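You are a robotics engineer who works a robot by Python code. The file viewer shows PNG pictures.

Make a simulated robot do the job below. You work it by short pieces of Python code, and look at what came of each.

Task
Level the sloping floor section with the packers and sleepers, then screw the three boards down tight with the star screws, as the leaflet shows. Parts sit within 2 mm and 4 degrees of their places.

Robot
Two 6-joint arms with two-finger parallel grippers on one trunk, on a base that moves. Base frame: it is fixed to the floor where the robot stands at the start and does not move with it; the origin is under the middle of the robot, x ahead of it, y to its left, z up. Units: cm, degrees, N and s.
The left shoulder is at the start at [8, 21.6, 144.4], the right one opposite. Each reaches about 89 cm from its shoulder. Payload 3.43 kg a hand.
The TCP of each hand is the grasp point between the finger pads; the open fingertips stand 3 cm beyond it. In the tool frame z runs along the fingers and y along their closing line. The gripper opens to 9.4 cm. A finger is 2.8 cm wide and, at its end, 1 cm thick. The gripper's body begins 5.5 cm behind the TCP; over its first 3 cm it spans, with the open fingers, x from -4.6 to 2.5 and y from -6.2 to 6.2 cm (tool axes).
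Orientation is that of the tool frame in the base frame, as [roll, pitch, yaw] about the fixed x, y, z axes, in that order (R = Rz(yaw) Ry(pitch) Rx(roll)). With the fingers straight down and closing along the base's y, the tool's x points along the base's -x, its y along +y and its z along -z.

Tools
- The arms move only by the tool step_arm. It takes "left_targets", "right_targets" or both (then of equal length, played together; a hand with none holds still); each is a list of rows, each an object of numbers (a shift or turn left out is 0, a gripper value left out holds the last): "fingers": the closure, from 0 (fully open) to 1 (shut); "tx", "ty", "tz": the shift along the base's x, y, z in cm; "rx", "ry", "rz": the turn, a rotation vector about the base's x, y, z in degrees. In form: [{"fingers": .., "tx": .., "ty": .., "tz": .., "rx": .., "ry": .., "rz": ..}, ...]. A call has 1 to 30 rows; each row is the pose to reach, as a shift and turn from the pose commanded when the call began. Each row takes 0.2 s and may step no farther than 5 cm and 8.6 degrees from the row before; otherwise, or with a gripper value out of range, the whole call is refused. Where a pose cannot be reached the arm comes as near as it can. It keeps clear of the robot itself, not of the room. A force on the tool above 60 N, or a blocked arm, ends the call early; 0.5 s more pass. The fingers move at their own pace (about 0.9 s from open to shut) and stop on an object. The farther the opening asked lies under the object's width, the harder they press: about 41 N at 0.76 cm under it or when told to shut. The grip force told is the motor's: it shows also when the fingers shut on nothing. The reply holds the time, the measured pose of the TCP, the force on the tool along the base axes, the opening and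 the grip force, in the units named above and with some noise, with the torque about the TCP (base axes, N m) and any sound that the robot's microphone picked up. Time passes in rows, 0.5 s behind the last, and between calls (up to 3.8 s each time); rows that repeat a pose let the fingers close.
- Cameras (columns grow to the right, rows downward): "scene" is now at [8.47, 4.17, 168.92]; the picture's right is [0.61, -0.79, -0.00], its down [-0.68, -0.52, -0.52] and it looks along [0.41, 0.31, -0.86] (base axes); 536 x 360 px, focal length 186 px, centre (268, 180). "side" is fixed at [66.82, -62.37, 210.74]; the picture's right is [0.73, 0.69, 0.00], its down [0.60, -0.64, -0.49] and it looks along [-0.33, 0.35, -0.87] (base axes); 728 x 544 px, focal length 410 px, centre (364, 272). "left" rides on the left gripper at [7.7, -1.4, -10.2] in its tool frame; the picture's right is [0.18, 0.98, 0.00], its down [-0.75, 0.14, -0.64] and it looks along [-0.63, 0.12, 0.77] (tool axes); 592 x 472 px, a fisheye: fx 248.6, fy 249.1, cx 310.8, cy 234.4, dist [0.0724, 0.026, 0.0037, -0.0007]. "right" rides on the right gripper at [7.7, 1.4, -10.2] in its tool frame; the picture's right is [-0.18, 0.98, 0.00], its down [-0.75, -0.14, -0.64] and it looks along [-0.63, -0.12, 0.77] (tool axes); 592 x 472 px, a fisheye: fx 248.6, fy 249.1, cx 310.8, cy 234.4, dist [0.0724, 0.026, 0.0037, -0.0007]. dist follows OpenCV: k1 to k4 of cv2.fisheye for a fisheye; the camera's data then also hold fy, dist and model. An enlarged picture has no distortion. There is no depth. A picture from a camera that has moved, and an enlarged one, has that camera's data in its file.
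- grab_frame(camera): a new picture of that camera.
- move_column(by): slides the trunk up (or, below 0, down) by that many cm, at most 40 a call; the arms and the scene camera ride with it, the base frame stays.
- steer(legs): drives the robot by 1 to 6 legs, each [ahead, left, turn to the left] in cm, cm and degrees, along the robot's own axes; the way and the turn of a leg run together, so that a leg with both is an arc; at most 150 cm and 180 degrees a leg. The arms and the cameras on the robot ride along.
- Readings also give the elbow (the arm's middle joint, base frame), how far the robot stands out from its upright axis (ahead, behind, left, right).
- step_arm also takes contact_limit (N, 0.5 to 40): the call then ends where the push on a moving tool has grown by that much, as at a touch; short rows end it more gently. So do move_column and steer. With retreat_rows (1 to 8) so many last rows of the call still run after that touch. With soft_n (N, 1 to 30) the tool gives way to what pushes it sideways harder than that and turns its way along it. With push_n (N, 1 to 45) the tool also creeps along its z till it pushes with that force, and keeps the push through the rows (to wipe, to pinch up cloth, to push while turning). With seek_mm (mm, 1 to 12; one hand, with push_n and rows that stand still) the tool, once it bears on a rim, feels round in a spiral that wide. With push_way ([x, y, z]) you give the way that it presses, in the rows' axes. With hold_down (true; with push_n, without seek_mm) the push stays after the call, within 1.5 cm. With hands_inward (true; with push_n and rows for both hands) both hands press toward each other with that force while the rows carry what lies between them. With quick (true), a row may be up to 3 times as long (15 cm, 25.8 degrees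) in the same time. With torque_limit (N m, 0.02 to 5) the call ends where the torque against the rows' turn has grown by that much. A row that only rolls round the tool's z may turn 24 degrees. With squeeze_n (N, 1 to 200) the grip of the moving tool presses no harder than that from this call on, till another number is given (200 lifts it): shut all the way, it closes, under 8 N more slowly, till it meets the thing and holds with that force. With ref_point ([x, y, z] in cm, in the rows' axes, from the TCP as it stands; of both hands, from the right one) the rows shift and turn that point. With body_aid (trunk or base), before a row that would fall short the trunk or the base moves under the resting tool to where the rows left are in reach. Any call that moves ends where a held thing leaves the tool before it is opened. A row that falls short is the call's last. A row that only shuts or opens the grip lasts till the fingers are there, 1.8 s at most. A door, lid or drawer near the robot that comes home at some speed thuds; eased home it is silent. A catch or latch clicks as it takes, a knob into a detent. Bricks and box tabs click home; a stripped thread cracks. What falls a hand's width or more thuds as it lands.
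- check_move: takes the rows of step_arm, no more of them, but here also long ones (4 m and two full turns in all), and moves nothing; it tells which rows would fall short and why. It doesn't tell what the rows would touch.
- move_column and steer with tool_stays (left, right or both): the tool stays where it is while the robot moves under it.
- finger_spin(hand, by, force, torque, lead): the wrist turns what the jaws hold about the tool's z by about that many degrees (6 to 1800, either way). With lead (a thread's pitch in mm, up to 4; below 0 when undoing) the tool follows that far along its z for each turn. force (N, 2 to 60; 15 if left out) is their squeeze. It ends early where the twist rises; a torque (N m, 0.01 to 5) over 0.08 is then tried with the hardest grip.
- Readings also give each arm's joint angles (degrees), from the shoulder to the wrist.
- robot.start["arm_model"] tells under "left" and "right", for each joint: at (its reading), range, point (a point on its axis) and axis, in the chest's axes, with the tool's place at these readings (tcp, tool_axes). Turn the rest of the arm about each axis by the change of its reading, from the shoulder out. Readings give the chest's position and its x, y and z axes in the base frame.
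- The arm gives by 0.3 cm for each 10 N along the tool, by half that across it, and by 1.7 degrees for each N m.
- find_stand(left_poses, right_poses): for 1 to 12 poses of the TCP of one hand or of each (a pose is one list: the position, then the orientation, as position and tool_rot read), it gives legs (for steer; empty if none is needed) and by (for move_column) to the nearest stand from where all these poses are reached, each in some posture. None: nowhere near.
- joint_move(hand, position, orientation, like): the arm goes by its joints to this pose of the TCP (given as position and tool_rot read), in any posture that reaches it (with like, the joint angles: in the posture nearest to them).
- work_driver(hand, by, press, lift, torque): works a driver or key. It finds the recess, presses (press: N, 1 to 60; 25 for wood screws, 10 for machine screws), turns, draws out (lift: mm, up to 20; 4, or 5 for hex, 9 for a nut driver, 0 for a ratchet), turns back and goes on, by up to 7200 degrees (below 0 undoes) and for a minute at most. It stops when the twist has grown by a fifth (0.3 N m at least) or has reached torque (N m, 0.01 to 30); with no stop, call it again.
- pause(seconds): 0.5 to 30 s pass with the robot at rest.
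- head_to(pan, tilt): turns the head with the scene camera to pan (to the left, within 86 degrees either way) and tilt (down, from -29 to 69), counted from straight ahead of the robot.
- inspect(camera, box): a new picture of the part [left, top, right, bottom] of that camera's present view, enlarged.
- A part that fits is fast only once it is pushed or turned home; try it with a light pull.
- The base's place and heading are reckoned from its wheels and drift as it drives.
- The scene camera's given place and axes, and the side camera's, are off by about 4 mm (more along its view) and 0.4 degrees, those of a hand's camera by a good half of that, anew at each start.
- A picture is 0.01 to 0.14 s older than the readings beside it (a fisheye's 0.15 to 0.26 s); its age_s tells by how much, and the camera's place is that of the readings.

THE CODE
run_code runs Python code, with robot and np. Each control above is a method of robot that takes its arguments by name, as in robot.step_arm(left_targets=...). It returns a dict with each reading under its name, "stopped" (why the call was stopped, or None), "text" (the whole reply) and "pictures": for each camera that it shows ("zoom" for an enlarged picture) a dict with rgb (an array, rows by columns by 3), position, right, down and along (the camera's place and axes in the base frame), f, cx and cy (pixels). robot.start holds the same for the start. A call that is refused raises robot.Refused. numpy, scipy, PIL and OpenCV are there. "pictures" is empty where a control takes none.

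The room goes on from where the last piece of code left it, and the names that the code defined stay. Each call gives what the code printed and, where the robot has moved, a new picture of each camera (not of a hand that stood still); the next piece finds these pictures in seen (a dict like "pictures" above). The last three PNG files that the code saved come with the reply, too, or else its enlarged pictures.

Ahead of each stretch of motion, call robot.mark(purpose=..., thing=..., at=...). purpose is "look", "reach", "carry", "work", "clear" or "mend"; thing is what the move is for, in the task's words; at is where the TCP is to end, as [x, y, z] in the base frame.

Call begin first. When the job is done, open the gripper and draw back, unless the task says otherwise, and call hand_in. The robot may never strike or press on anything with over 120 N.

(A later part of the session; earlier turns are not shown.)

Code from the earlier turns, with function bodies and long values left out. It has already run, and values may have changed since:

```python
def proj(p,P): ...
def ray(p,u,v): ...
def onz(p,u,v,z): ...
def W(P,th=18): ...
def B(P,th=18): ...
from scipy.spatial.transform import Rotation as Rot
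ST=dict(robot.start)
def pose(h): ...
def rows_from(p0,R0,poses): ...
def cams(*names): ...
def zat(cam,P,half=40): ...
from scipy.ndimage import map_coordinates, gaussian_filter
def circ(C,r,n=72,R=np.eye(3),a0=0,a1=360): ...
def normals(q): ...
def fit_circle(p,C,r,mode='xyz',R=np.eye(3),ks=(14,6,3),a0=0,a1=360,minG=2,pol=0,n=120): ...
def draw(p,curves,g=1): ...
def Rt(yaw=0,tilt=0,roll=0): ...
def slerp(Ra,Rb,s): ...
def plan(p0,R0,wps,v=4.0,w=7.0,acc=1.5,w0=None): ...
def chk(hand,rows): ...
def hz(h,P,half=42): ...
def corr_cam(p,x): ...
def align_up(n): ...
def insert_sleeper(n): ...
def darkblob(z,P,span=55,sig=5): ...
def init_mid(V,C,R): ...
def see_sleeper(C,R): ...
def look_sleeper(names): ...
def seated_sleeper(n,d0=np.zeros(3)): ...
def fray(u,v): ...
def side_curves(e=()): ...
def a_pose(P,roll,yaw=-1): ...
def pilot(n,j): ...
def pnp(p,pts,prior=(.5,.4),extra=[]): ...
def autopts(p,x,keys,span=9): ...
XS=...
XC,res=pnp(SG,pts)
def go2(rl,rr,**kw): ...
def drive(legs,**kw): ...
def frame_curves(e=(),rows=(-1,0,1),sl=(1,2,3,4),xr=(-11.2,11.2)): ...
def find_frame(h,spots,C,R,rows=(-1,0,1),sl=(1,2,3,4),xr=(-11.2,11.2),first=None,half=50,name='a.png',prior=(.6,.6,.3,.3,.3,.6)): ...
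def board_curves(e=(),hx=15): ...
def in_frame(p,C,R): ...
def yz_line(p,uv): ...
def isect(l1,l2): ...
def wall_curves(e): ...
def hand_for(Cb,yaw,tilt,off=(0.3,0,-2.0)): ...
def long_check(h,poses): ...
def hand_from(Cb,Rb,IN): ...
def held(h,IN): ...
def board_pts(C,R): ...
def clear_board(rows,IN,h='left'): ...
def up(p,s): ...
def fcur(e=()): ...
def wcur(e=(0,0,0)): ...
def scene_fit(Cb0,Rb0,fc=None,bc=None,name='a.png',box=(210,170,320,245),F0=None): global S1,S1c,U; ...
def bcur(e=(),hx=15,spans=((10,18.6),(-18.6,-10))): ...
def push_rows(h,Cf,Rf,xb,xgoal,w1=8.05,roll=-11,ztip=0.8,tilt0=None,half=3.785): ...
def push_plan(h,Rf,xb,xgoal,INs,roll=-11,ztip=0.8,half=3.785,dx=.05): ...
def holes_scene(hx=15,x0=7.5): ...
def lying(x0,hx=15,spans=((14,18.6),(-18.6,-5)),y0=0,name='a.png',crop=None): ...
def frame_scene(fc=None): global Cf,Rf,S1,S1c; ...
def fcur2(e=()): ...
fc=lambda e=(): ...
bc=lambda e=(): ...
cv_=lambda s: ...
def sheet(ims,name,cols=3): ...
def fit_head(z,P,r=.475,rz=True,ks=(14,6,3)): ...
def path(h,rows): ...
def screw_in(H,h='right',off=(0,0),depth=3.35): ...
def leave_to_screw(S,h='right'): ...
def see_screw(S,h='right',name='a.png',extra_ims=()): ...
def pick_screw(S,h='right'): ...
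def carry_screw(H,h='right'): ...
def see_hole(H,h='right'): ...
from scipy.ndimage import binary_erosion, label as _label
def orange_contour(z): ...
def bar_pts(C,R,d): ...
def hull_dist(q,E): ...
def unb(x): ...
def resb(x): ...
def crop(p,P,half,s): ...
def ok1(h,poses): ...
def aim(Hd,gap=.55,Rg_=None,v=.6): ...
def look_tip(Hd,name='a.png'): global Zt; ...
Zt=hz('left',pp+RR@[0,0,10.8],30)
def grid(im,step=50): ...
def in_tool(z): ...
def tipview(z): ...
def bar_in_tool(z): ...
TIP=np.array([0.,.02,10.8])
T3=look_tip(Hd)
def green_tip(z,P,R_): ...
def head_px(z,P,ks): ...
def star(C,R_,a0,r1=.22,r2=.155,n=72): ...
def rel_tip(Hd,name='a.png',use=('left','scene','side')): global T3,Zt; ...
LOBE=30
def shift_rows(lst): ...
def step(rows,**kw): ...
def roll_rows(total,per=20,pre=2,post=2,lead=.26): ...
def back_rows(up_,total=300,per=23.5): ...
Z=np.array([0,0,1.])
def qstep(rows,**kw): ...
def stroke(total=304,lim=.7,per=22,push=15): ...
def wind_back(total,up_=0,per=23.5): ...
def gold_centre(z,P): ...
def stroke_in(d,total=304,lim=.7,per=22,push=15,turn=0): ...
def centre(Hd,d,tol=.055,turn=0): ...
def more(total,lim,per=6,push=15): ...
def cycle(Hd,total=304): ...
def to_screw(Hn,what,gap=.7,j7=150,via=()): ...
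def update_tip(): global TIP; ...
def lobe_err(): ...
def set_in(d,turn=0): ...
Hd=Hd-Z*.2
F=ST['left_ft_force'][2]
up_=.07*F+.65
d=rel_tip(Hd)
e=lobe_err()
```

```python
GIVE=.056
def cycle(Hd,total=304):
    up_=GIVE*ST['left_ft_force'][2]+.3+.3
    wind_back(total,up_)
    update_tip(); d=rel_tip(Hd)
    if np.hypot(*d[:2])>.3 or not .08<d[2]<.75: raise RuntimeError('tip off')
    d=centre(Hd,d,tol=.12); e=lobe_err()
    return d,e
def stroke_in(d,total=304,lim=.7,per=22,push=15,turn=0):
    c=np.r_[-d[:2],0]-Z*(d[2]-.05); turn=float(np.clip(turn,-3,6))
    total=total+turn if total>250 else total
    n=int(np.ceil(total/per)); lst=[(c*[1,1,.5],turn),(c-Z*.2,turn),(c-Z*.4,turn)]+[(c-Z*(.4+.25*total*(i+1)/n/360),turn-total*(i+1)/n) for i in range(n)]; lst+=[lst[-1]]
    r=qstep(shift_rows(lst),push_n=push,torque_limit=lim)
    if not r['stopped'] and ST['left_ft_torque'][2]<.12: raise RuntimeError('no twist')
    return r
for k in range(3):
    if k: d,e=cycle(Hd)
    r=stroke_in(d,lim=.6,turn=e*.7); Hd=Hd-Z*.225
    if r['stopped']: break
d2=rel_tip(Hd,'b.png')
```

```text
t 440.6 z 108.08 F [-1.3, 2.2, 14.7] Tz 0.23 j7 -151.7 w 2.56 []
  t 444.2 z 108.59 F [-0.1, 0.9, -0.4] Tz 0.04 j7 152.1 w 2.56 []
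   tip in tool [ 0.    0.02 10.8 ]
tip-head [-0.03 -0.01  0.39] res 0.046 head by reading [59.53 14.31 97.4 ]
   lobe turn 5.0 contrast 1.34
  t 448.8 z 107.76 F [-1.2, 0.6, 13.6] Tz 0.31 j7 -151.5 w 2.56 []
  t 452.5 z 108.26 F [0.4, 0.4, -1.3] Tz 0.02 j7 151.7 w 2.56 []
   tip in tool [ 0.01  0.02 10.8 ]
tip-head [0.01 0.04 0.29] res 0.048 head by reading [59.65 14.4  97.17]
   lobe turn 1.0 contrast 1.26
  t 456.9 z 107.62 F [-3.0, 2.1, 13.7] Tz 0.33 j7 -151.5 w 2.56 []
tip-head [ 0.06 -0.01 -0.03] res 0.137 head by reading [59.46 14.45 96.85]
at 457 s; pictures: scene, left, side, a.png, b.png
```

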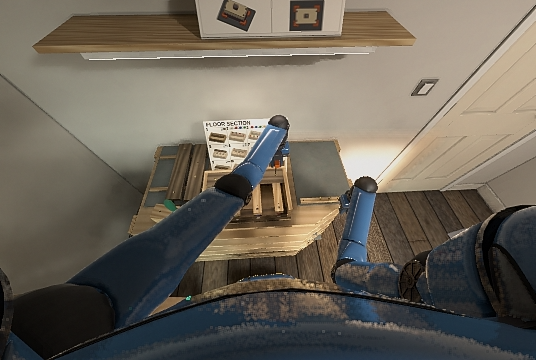

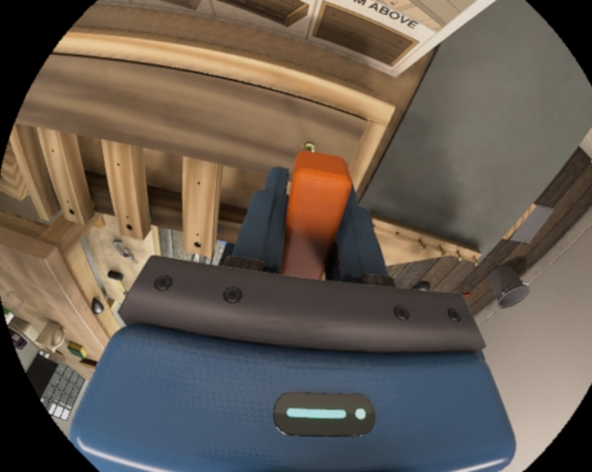

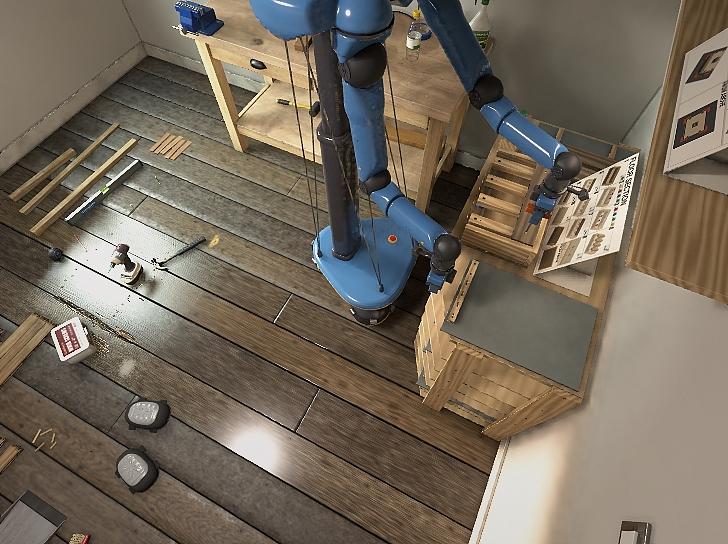

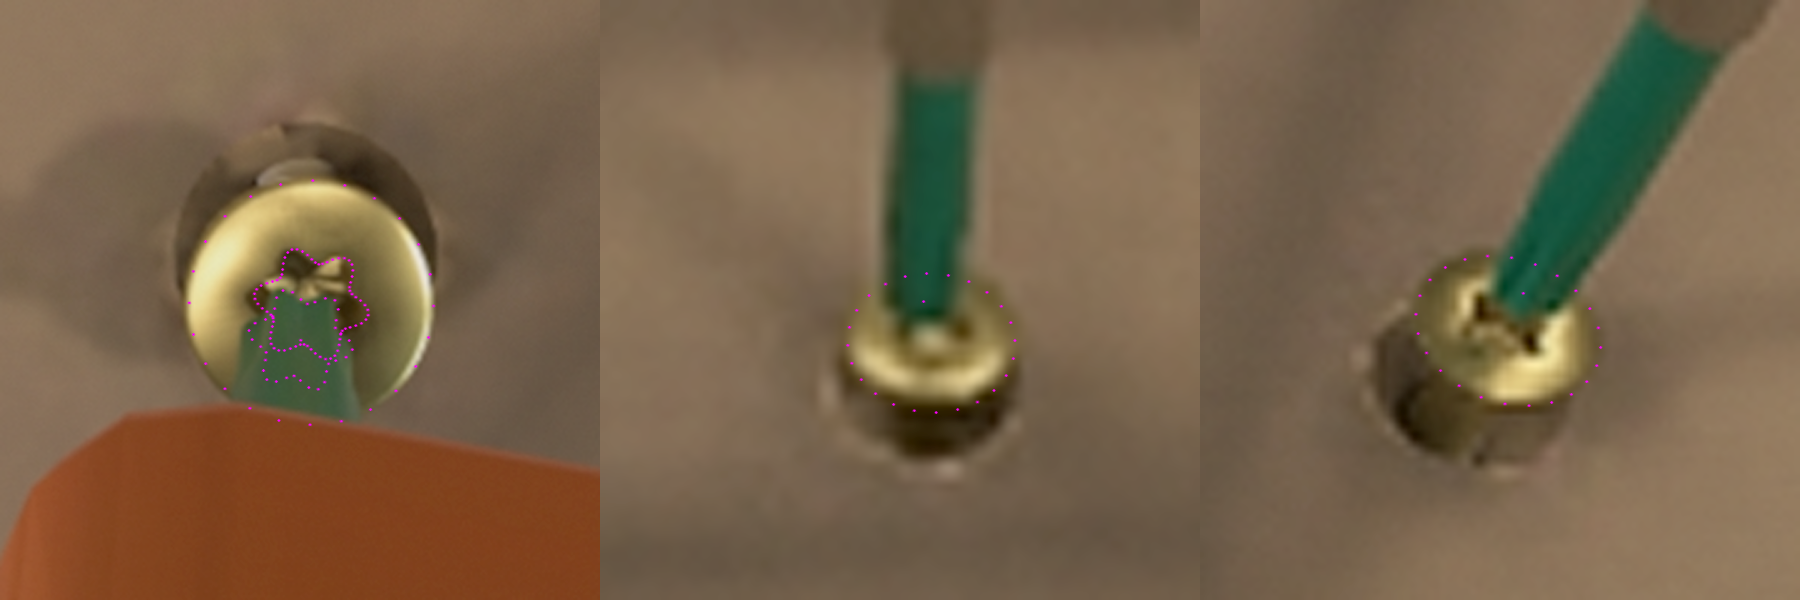

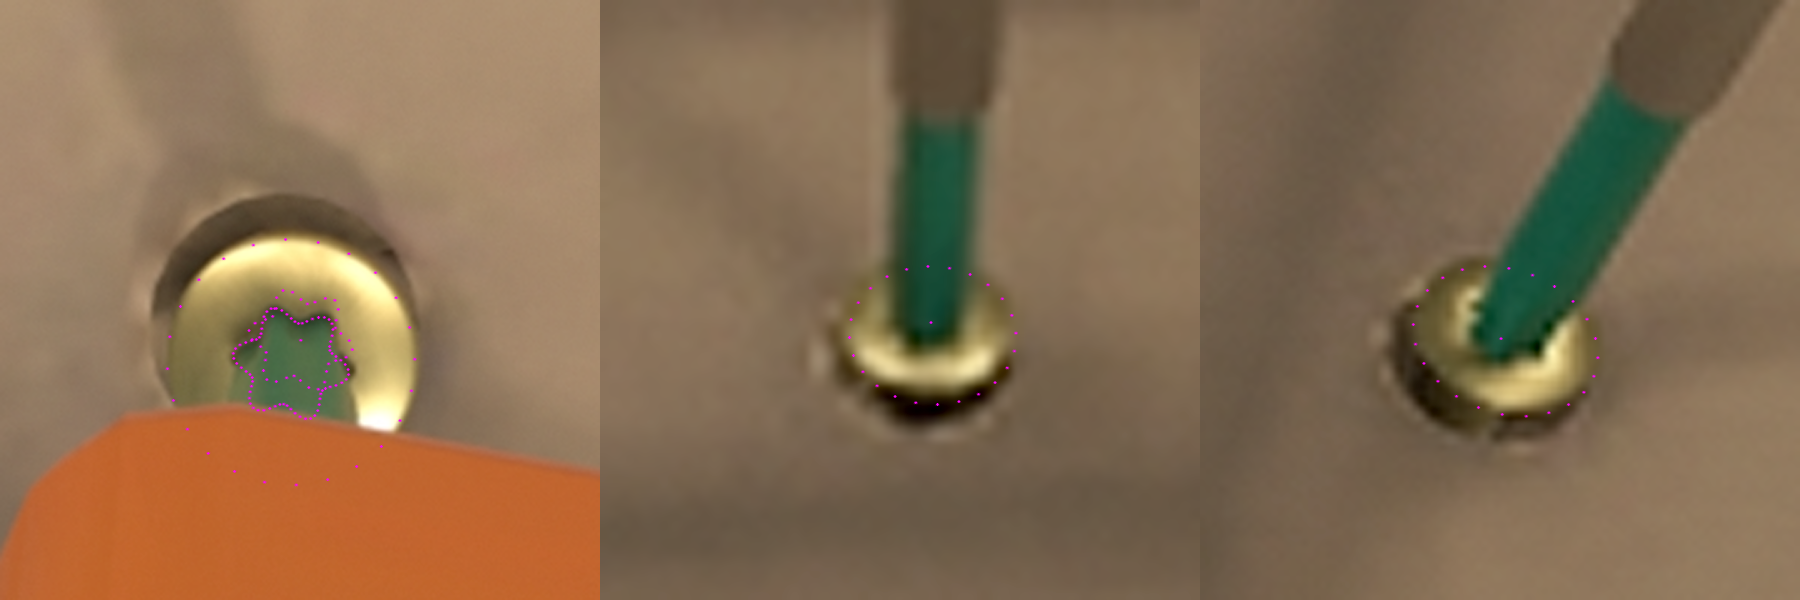

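```python
d,e=cycle(Hd)
r=stroke_in(d,lim=.6,turn=e*.7,per=18); Hd=Hd-Z*.225
if not r['stopped']:
    d,e=cycle(Hd,244)
    r=stroke_in(d,total=200,lim=.62,per=8,turn=e*.7); Hd=Hd-Z*.08
print(r['stopped'])
d2=rel_tip(Hd,'b.png')
```

```text
t 460.7 z 108.1 F [-0.2, 0.3, -1.1] Tz 0.02 j7 151.8 w 2.56 []
   tip in tool [ 0.01  0.01 10.8 ]
tip-head [ 0.07 -0.02  0.4 ] res 0.043 head by reading [59.56 14.36 96.9 ]
   lobe turn 4.0 contrast 1.33
  t 465.4 z 107.41 F [-1.5, 1.1, 13.7] Tz 0.39 j7 -151.5 w 2.56 []
  t 468.6 z 107.94 F [-0.4, 0.0, -0.3] Tz -0.02 j7 91.8 w 2.56 []
   tip in tool [ 0.02  0.02 10.8 ]
tip-head [-0.04  0.1   0.39] res 0.126 head by reading [59.61 14.45 96.75]
   lobe turn 10.0 contrast 1.33
  t 475.2 z 107.12 F [-2.7, -1.3, 13.5] Tz 1.81 j7 -98.7 w 3.04 []
None
tip-head [ 0.04 -0.07  0.05] res 0.12 head by reading [59.56 14.29 96.27]
at 475 s; pictures: scene, left, side, a.png, b.png
```

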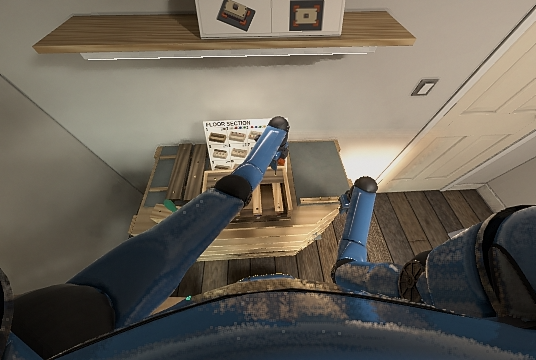

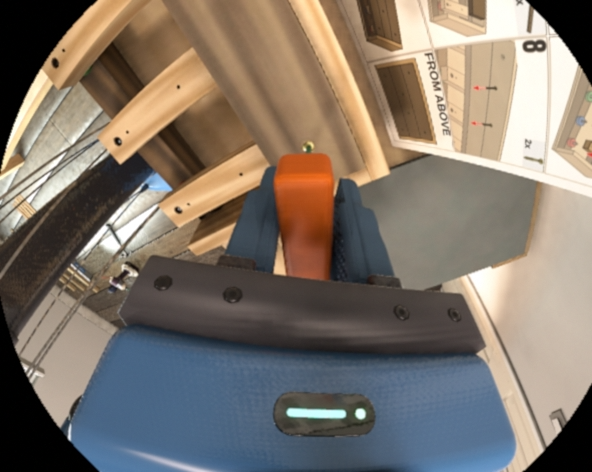

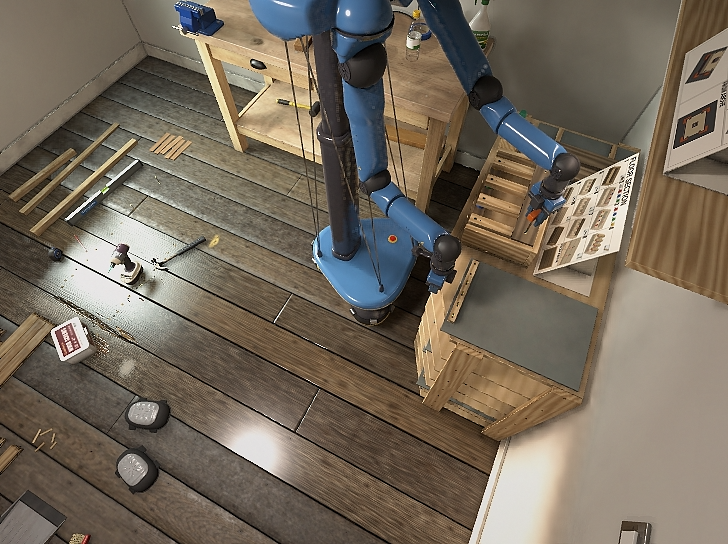

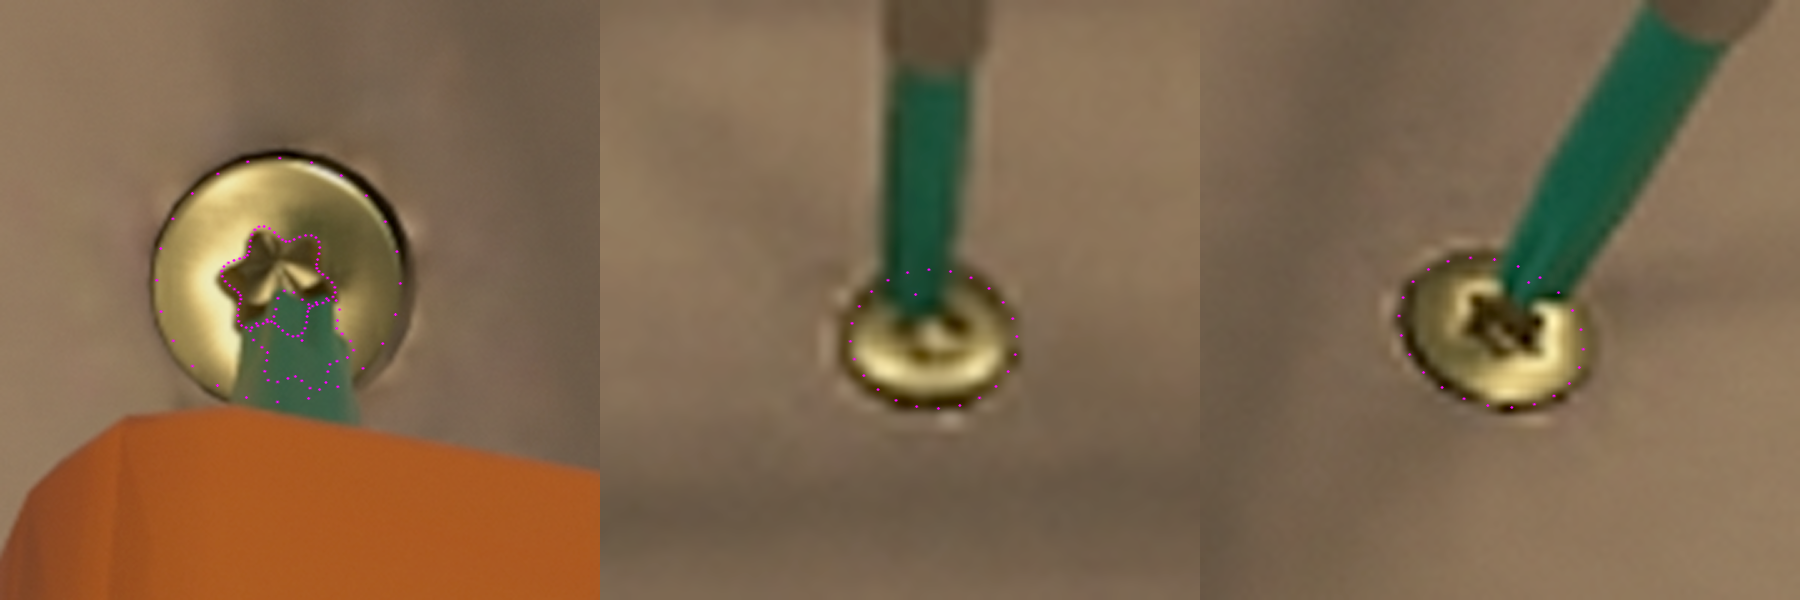

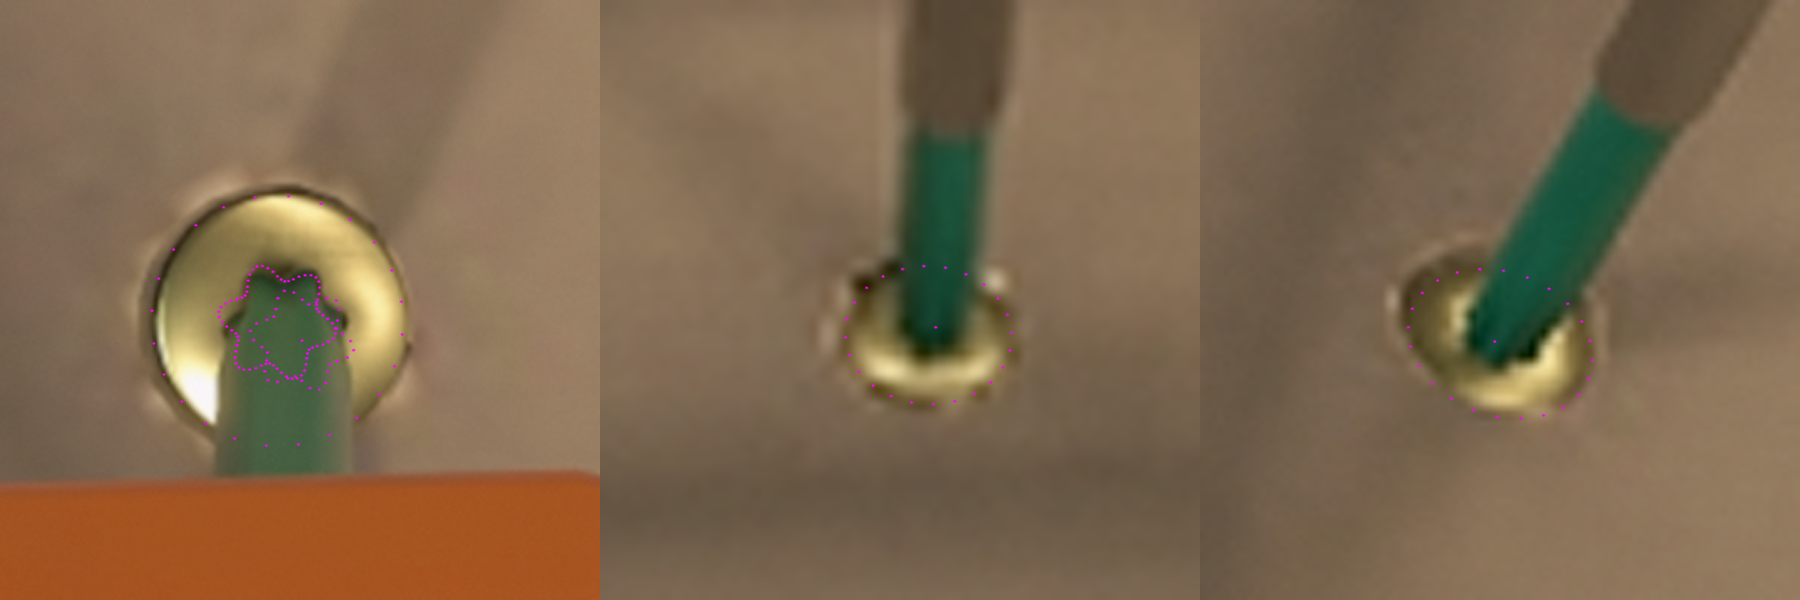

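```python
print(r['text'][-400:])
robot.mark(purpose='mend',thing='T-handle star driver',at=pose('left')[0].tolist())
r=qstep(shift_rows([(Z*.1,4),(Z*.2,8),(Z*.3,12),(Z*.4,15),(Z*.4,15),(Z*.4,15)])); print(ST['left_ft_torque'],ST['left_grip_force'])
d2=rel_tip(Hd,'b.png')
pp,RR=pose('left'); Zg=hz('left',pp+RR@[2,0,-1.2],85); print(bar_in_tool(Zg))
```

```text
26.3]
right_elbow: [10.3, 2.53, 114.93]
left joints allow a turn about the tool's z of: [70.0, -270.0]
trunk travel left (down, up): [-83.7, 0.3]
robot x, y, heading: [-9.86, 21.48, 18.3]
stands out: [67.9, 40.9, 35.3, 44.4]
chest position: [-9.96, 21.53, 150.51]
chest axes: [[0.9505, 0.3108, 0.0014], [-0.3108, 0.9505, -0.0001], [-0.0014, -0.0004, 1.0]]
head pan, tilt: [-4.9, 58.0]
stops so far: 1
  t 476.5 z 107.03 F [-1.6, 1.8, 5.7] Tz 0.17 j7 -86.5 w 2.58 []
[0.14, 0.16, 0.17] 40.8
tip-head [ 0.11  0.07 -0.14] res 0.103 head by reading [59.62 14.37 96.37]
(array([ 0.01, -0.02, -1.31, -0.36, -0.16, -1.68]), np.float64(0.4041262886847221))
at 477 s; pictures: scene, left, side, b.png
```

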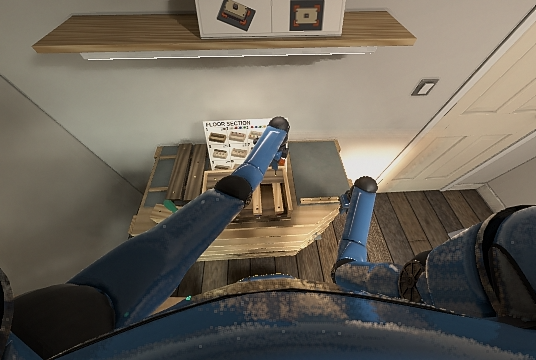

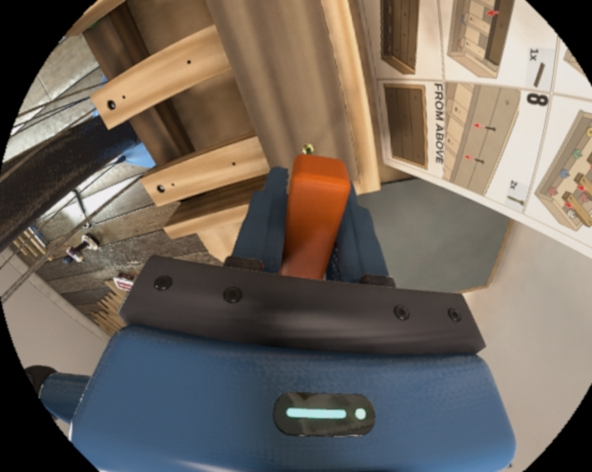

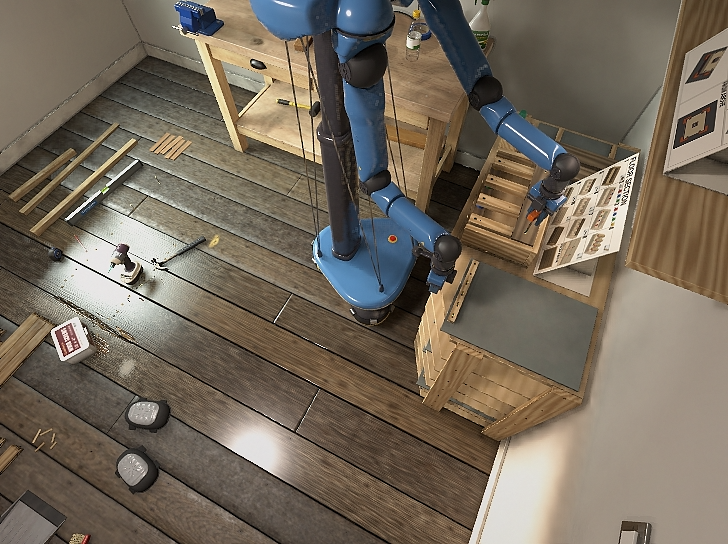

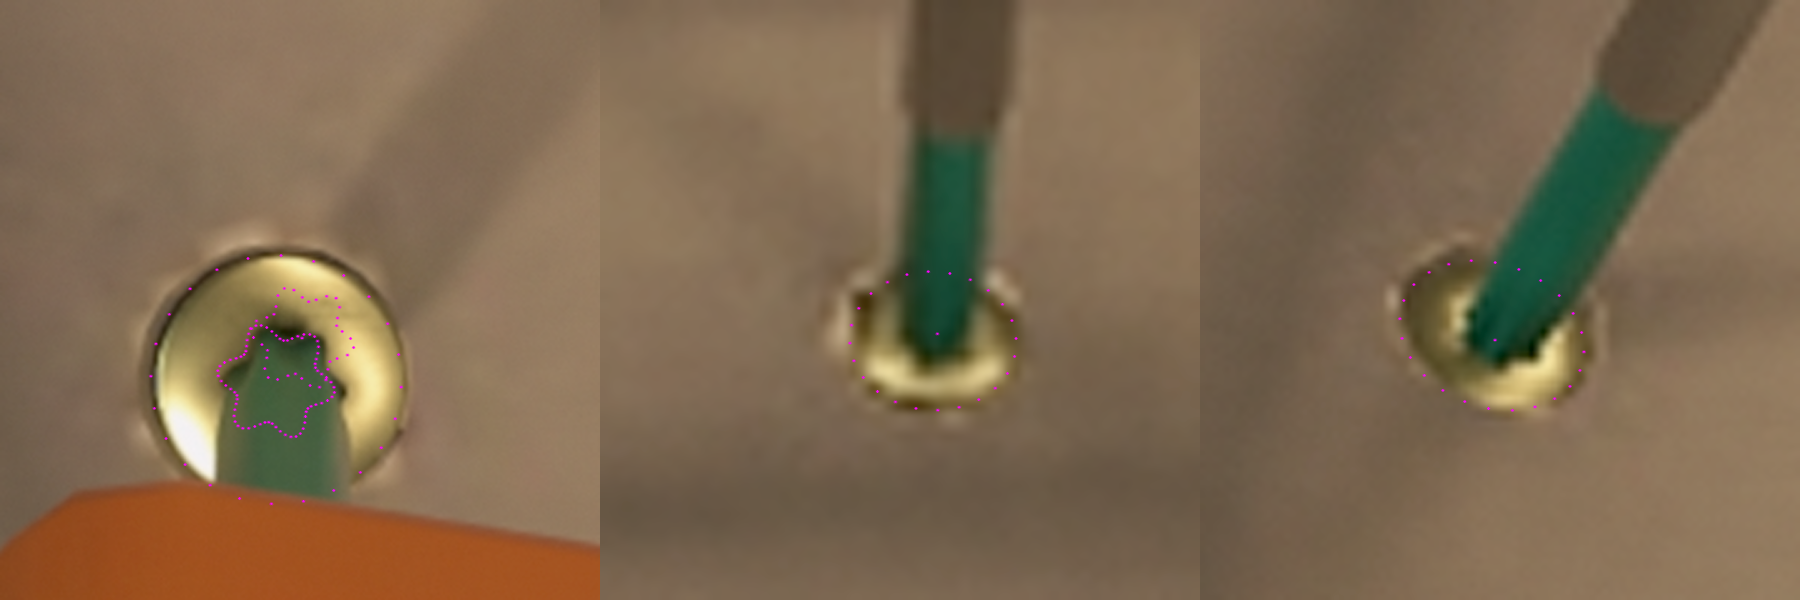

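```python
TIP=np.array([-.03,-.03,10.65])
Hd=B([59.74,44.45,96.66])
r=to_screw(Hd,'the back board left screw',gap=.7,j7=-8)
update_tip(); d=rel_tip(Hd); e=lobe_err()
```

```text
21 rows -116 -9
  t 480.8 z 108.08 F [-0.7, -0.5, -0.8] Tz 0.03 j7 -8.5 w 2.56 []
   tip in tool [-0.01 -0.   10.65]
tip-head [ 0.01 -0.09  0.8 ] res 0.03 head by reading [59.64 44.36 96.63]
   lobe turn -18.0 contrast 1.06
at 481 s; pictures: scene, left, side, a.png
```

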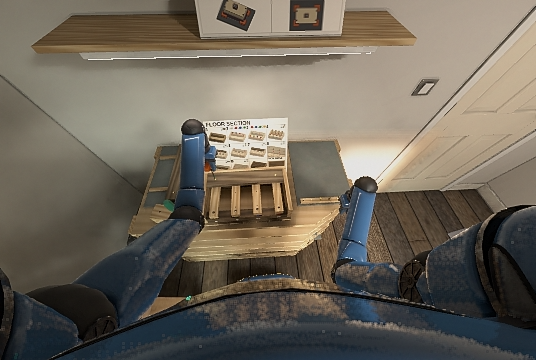

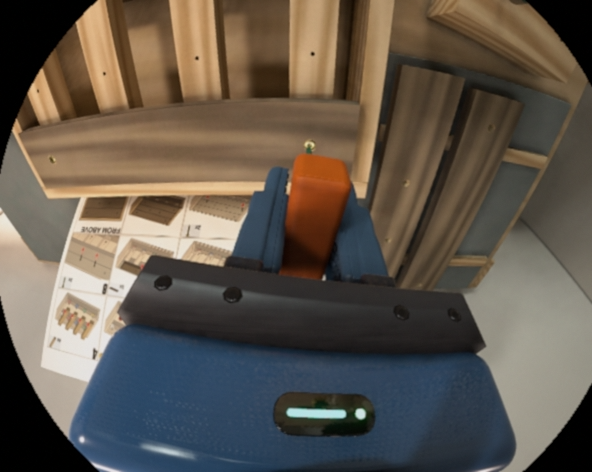

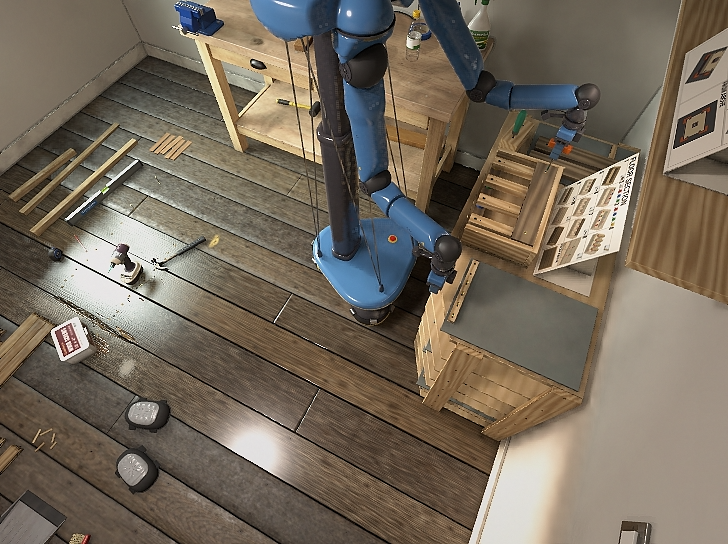

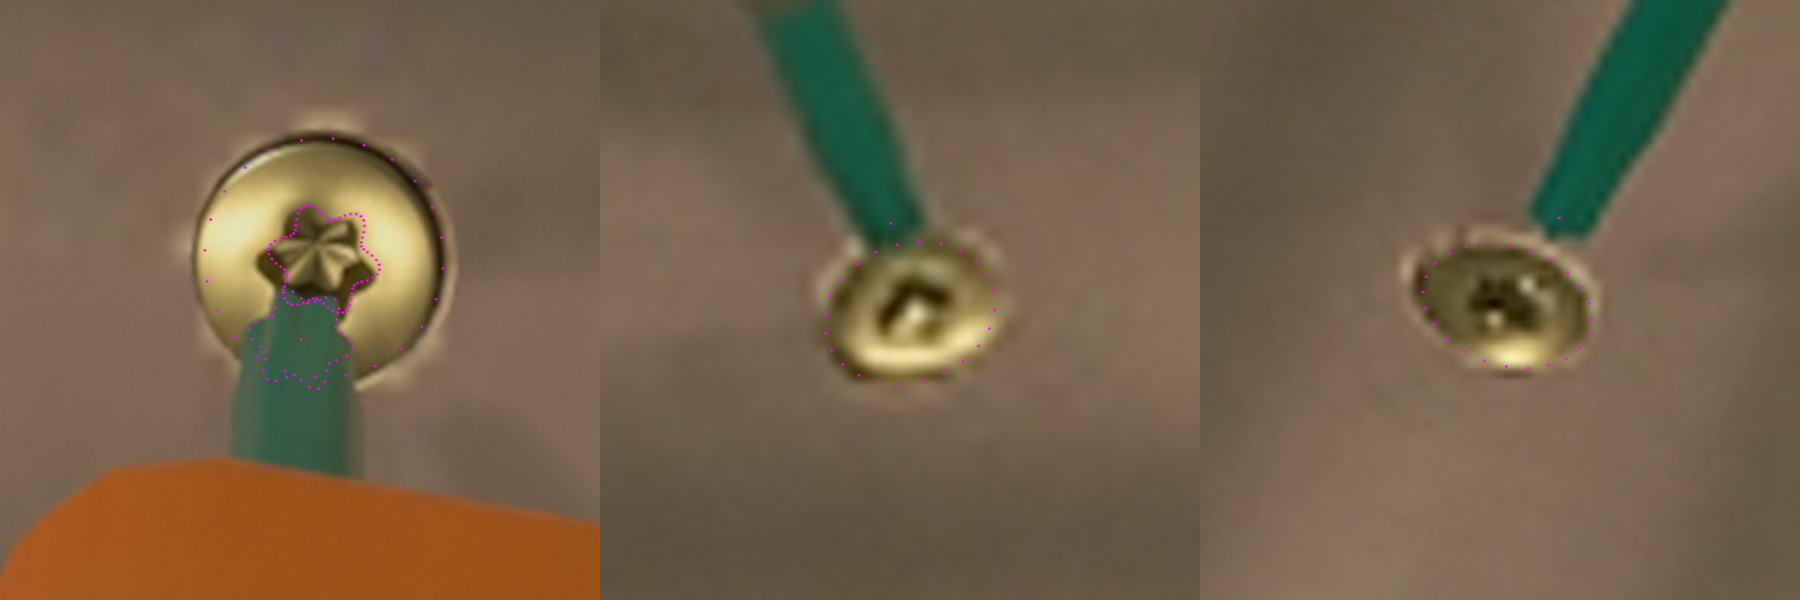

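```python
def star_fit(z,C,RR):
    g=gaussian_filter(z['rgb'].astype(float),(1.5,1.5,0)); green=(g[...,1]-g[...,0])>0; org=(g[...,0]-g[...,1])/(g[...,0]+10)>.33
    L=np.log(g.mean(-1)+10); gy,gx=np.gradient(L); bad=~binary_erosion(~(green|org),iterations=6); gx[bad]=np.nan
    def sc(C,a):
        q=proj(z,star(C,RR,a,.225,.16,120)); nr=normals(q)
        if np.mean(np.sum(nr*(q-q.mean(0)),1))<0: nr=-nr
        s=map_coordinates(gx,[q[:,1]-.5,q[:,0]-.5],order=1,prefilter=False)*nr[:,0]+map_coordinates(gy,[q[:,1]-.5,q[:,0]-.5],order=1,prefilter=False)*nr[:,1]
        return np.nansum(np.clip(s,-.02,.06))
    best=max(((sc(C+[i*.02,j*.02,0],a),i,j,a) for i in range(-3,4) for j in range(-3,4) for a in range(0,60,5)))
    C=C+[best[1]*.02,best[2]*.02,0]; a0=best[3]
    best=max(((sc(C+[i*.007,j*.007,0],a),i,j,a) for i in range(-2,3) for j in range(-2,3) for a in range(a0-4,a0+5)))
    return C+[best[1]*.007,best[2]*.007,0],best[3],best[0]
def rel_tip(Hd,name='a.png',use=('left','scene','side'),st=True):
    global T3,Zt,ELOBE
    pp,RR=pose('left'); tip=pp+RR@TIP; Zt=hz('left',pp+RR@[0,0,11.2],30)
    cams('scene','side')
    V=dict(left=crop(Zt,tip-[0,0,.4],120,2.5),scene=crop(corr_cam(zat('scene',Hd,20),XC),Hd,30,10),side=crop(corr_cam(zat('side',Hd,25),XS),Hd,50,6))
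    A=[];b=[];ims=[];s_=0;a=LOBE
    for k,z in V.items():
        C=gold_centre(z,Hd if k!='left' else np.r_[tip[:2],Hd[2]])
        if k=='left' and st: C,a,s_=star_fit(z,C,RR); ELOBE=-((a-LOBE+30)%60-30)
        try: tq=proj(z,tip) if k=='left' else green_tip(z,tip,RR); good=k in use
        except Exception: tq=proj(z,tip); good=False
        d=ray(z,*tq); T=z['position']+d*((C+[0,0,.4]-z['position'])@d); M=np.eye(3)-np.outer(d,d)
        wgt=dict(left=4,scene=1,side=1.5)[k]*good; A.append(M*wgt); b.append(M@(T-C)*wgt)
        cv_=[circ(C,.465,24),T]
        if k=='left': cv_+=[star(C,RR,a),star(tip,RR,LOBE,.2,.14,36)]
        ims.append(draw(z,cv_,.8))
    A=np.vstack(A);b=np.concatenate(b); d=np.linalg.lstsq(A,b,rcond=None)[0]
    print('tip-head',W(d),'res',np.round(np.abs(A@d-b).max(),3),'head by reading',W(tip-d),('lobe turn %d score %.2f'%(ELOBE,s_) if st else ''))
    sheet(ims,name); T3=list(V.values()); return d
d=rel_tip(Hd,'b.png')
assert abs(ELOBE)<8
robot.mark(purpose='work',thing='star screw, back board left',at=(Hd+Z*10.4).tolist())
print(set_in(d,ELOBE))
d2=rel_tip(Hd,st=False)
```

```text
tip-head [-0.   -0.06  0.77] res 0.071 head by reading [59.66 44.33 96.66] lobe turn 6 score 4.16
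  t 482.2 z 107.06 F [0.4, -1.4, 1.2] Tz -0.1 j7 -2.8 w 2.56 []
True
tip-head [-0.04 -0.   -0.03] res 0.096 head by reading [59.77 44.34 96.44]
at 482 s; pictures: scene, left, side, b.png, a.png
```

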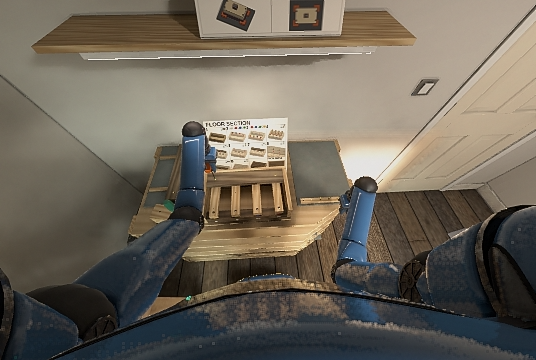

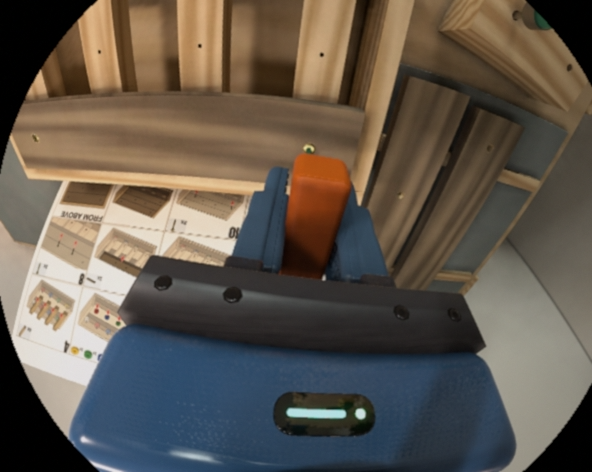

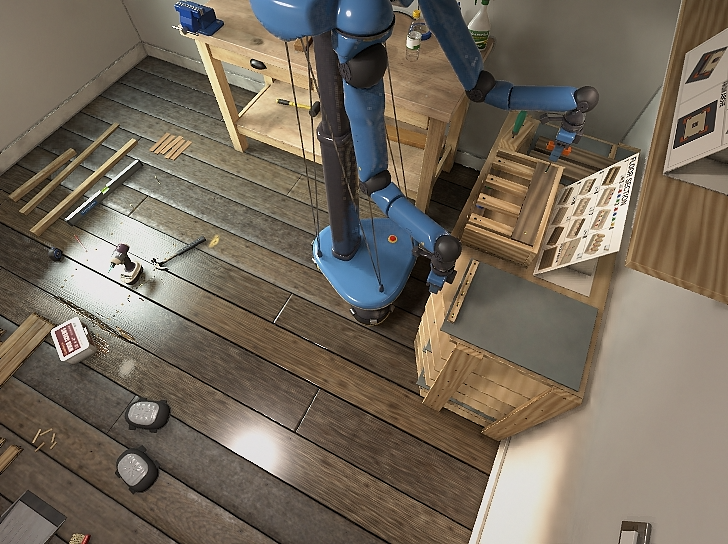

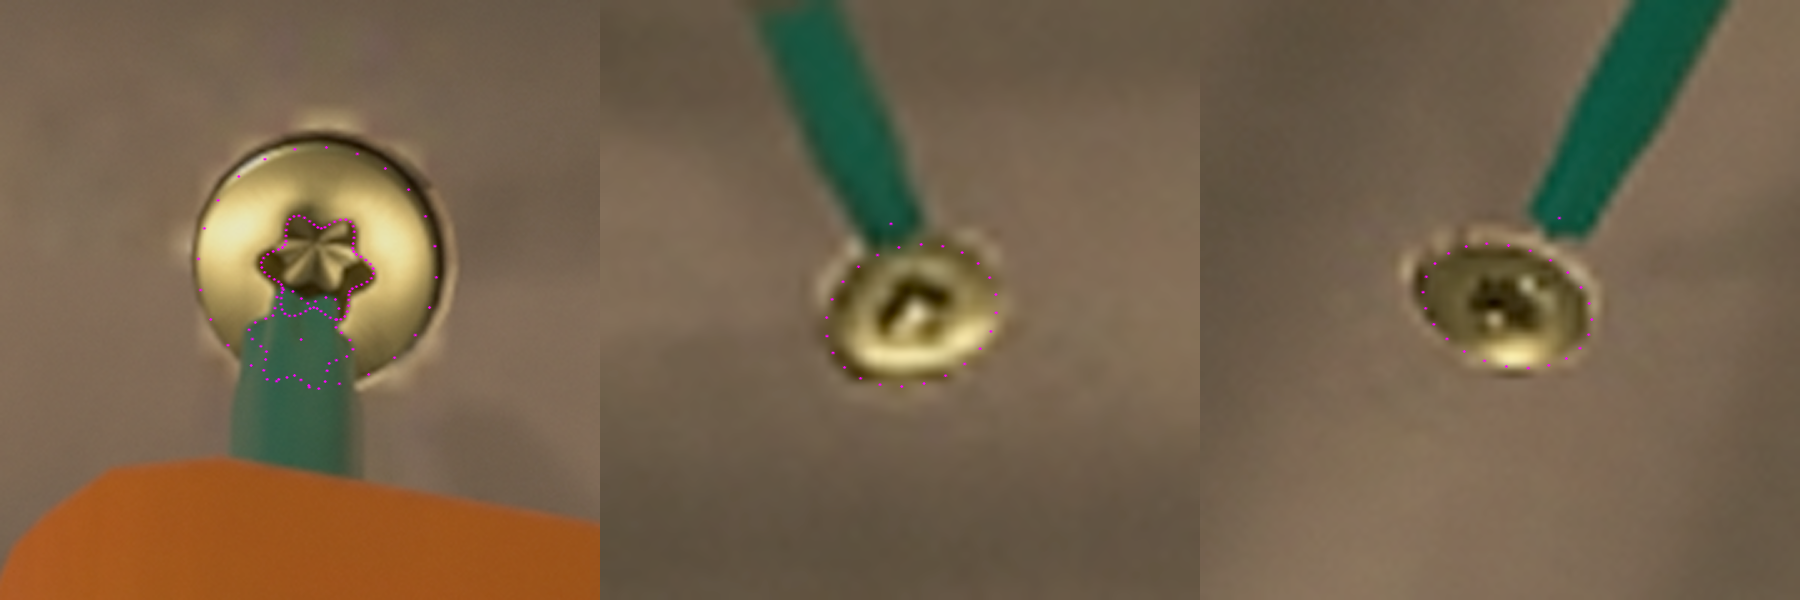

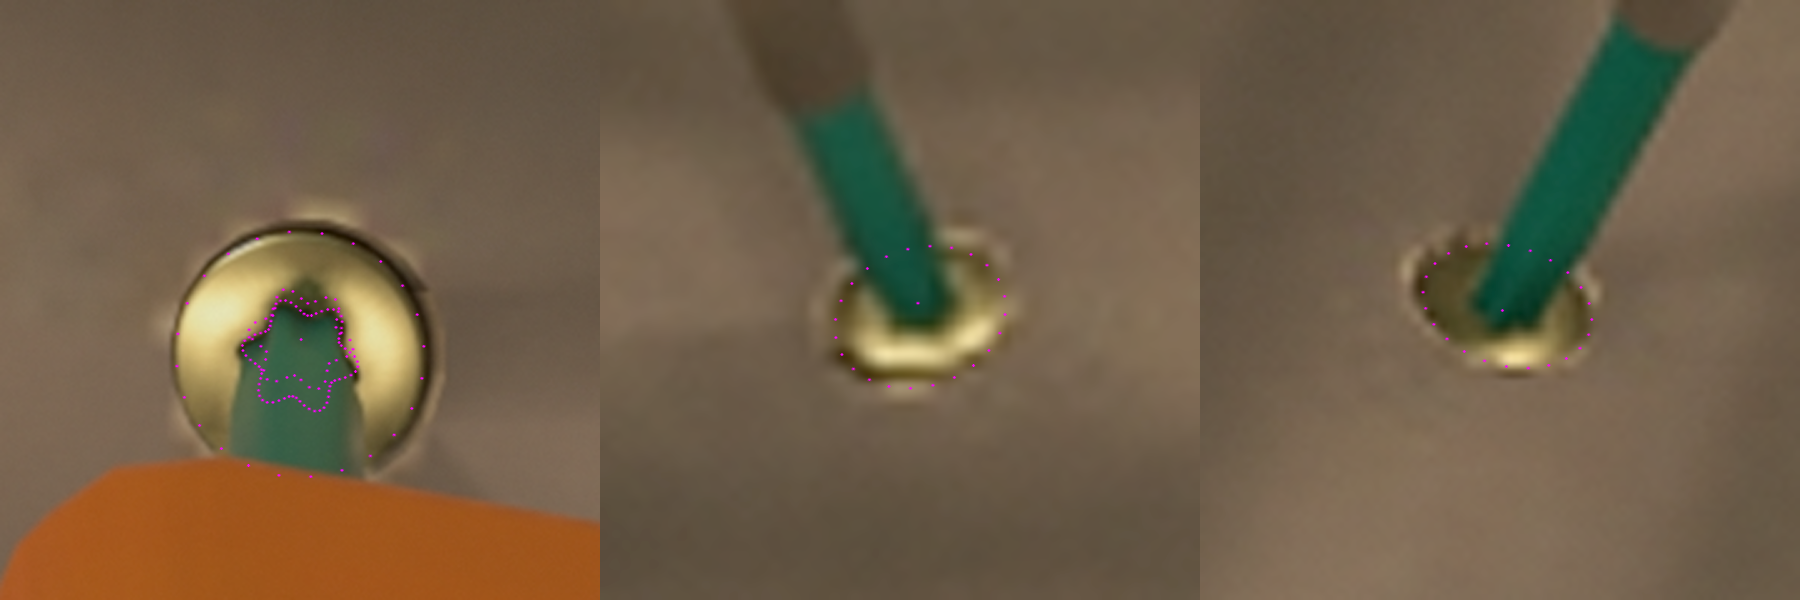

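```python
LOBE=27
def snug(first,target=1.3,maxn=5):
    a=first; log=[]
    for k in range(maxn):
        n=max(2,int(np.ceil(a/4))); lst=([(Z*0,0)] if k==0 else [])+[(Z*0,-a*(i+1)/n) for i in range(n)]+[(Z*0,-a)]
        r=qstep(shift_rows(lst),push_n=15); T=ST['left_ft_torque'][2]; log.append((a,T))
        if T>=target-.05: break
        if k and T<log[-2][1]-.1: print('twist fell'); break
        a=float(np.clip((target-T)/.035,4,14))
    return log
print(snug(16))
```

```text
t 483.6 z 107.02 F [-1.0, -2.4, 15.7] Tz 1.1 j7 -16.2 w 2.57 []
  t 484.7 z 107.02 F [-0.8, -0.8, 13.1] Tz 1.28 j7 -21.7 w 2.59 []
[(16, 1.1), (5.714285714285713, 1.28)]
at 485 s; pictures: scene, left, side
```

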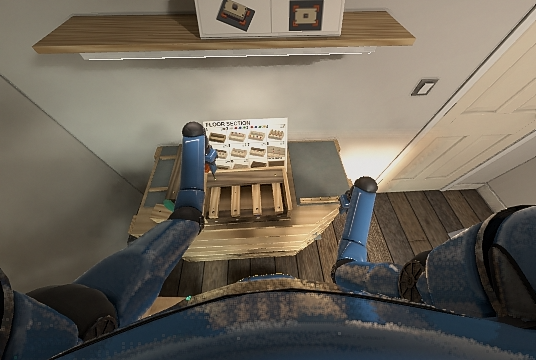

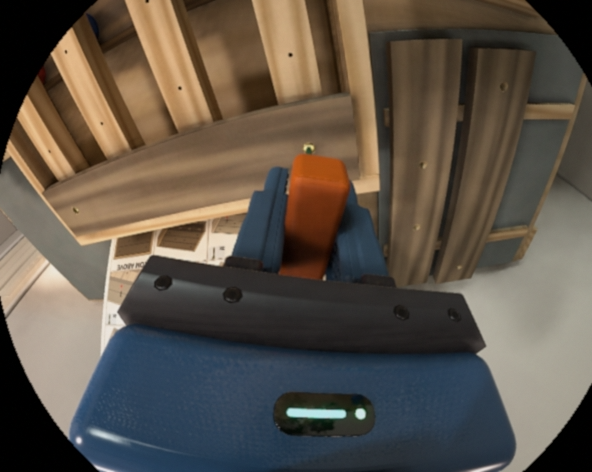

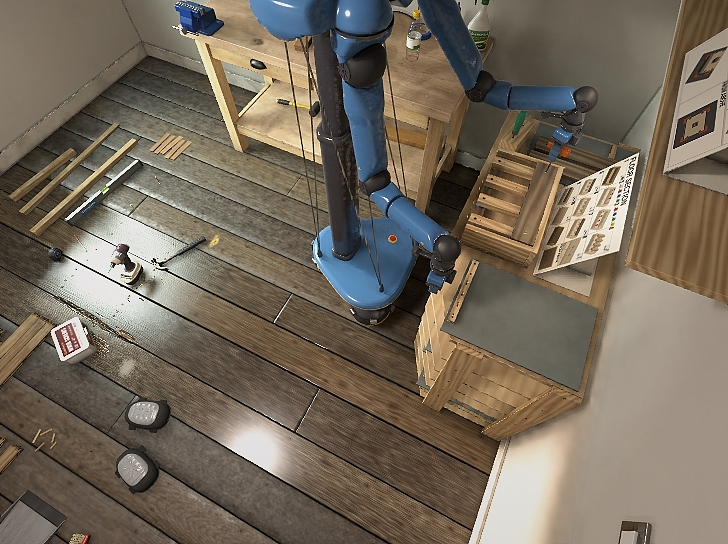

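```python
def out_and_go(wps,purpose,thing,v=3.5):
    pp,RR=pose('left'); F=ST['left_ft_force'][2]; T=ST['left_ft_torque'][2]
    rz=lambda a:Rot.from_euler('z',a,degrees=True).as_matrix()
    p0=pp-Z*GIVE*F; R0=rz(-1.9*T)@RR; R1=rz(2.0*T)@RR
    ps=[(p0+(pp-p0)*.4,slerp(R0,R1,.7),None),(pp+Z*.05,R1,None),(pp+Z*.6,R1,None)]
    ps+=plan(pp+Z*.6,R1,[(pp+Z*1.5,R1,.6)]+wps,v=v,w=8.2,acc=1.2); ps+=[ps[-1]]*2
    rows=rows_from(p0,R0,ps); print(len(rows),'rows')
    t=chk('left',rows); assert 'every row' in t,t
    robot.mark(purpose=purpose,thing=thing,at=wps[-1][0].tolist())
    return qstep(rows)
Rd=Rt(-12.25); Hs=B([46.13,70.0,92.95])
r=out_and_go([(B([57.5,57,108.6]),Rt(-17),5),(B([52.5,68,106.5]),Rd,4),(Hs+Z*.7-Rd@TIP,Rd,0)],'carry','T-handle star driver, to its stand')
def see_stand(Hs):
    update_tip(); pp,RR=pose('left'); tip=pp+RR@TIP
    z=hz('left',pp+RR@[0,0,11.2],30); u,v=darkblob(z,Hs,60,8)
    Rc=align_up(-RR[:,2])@RR
    C,r_,q=fit_circle(z,onz(z,u,v,Hs[2])-RR[:,0]*.1,.465,mode='xy',R=Rc,ks=(12,6,3),a0=-115,a1=115,minG=1)
    cams('scene','side'); a=crop(corr_cam(zat('scene',Hs,20),XC),Hs,30,10); b=crop(corr_cam(zat('side',Hs,25),XS),Hs,50,6)
    sheet([draw(k,[circ(C,.465,24),tip,np.r_[tip[:2],C[2]]],.8) for k in(crop(z,C,120,2.5),a,b)],'a.png'); print('hole',W(C),q,'tip-hole',W(tip-C)); return C
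Hs2=see_stand(Hs)
```

```text
18 rows
  t 488.3 z 104.25 F [-1.2, 0.5, -0.7] Tz 0.0 j7 -44.3 w 2.56 []
   tip in tool [ 0.03 -0.01 10.65]
hole [46.06 69.87 92.95] (0.63, 39) tip-hole [-0.18  0.24  0.65]
at 488 s; pictures: scene, left, side, a.png
```

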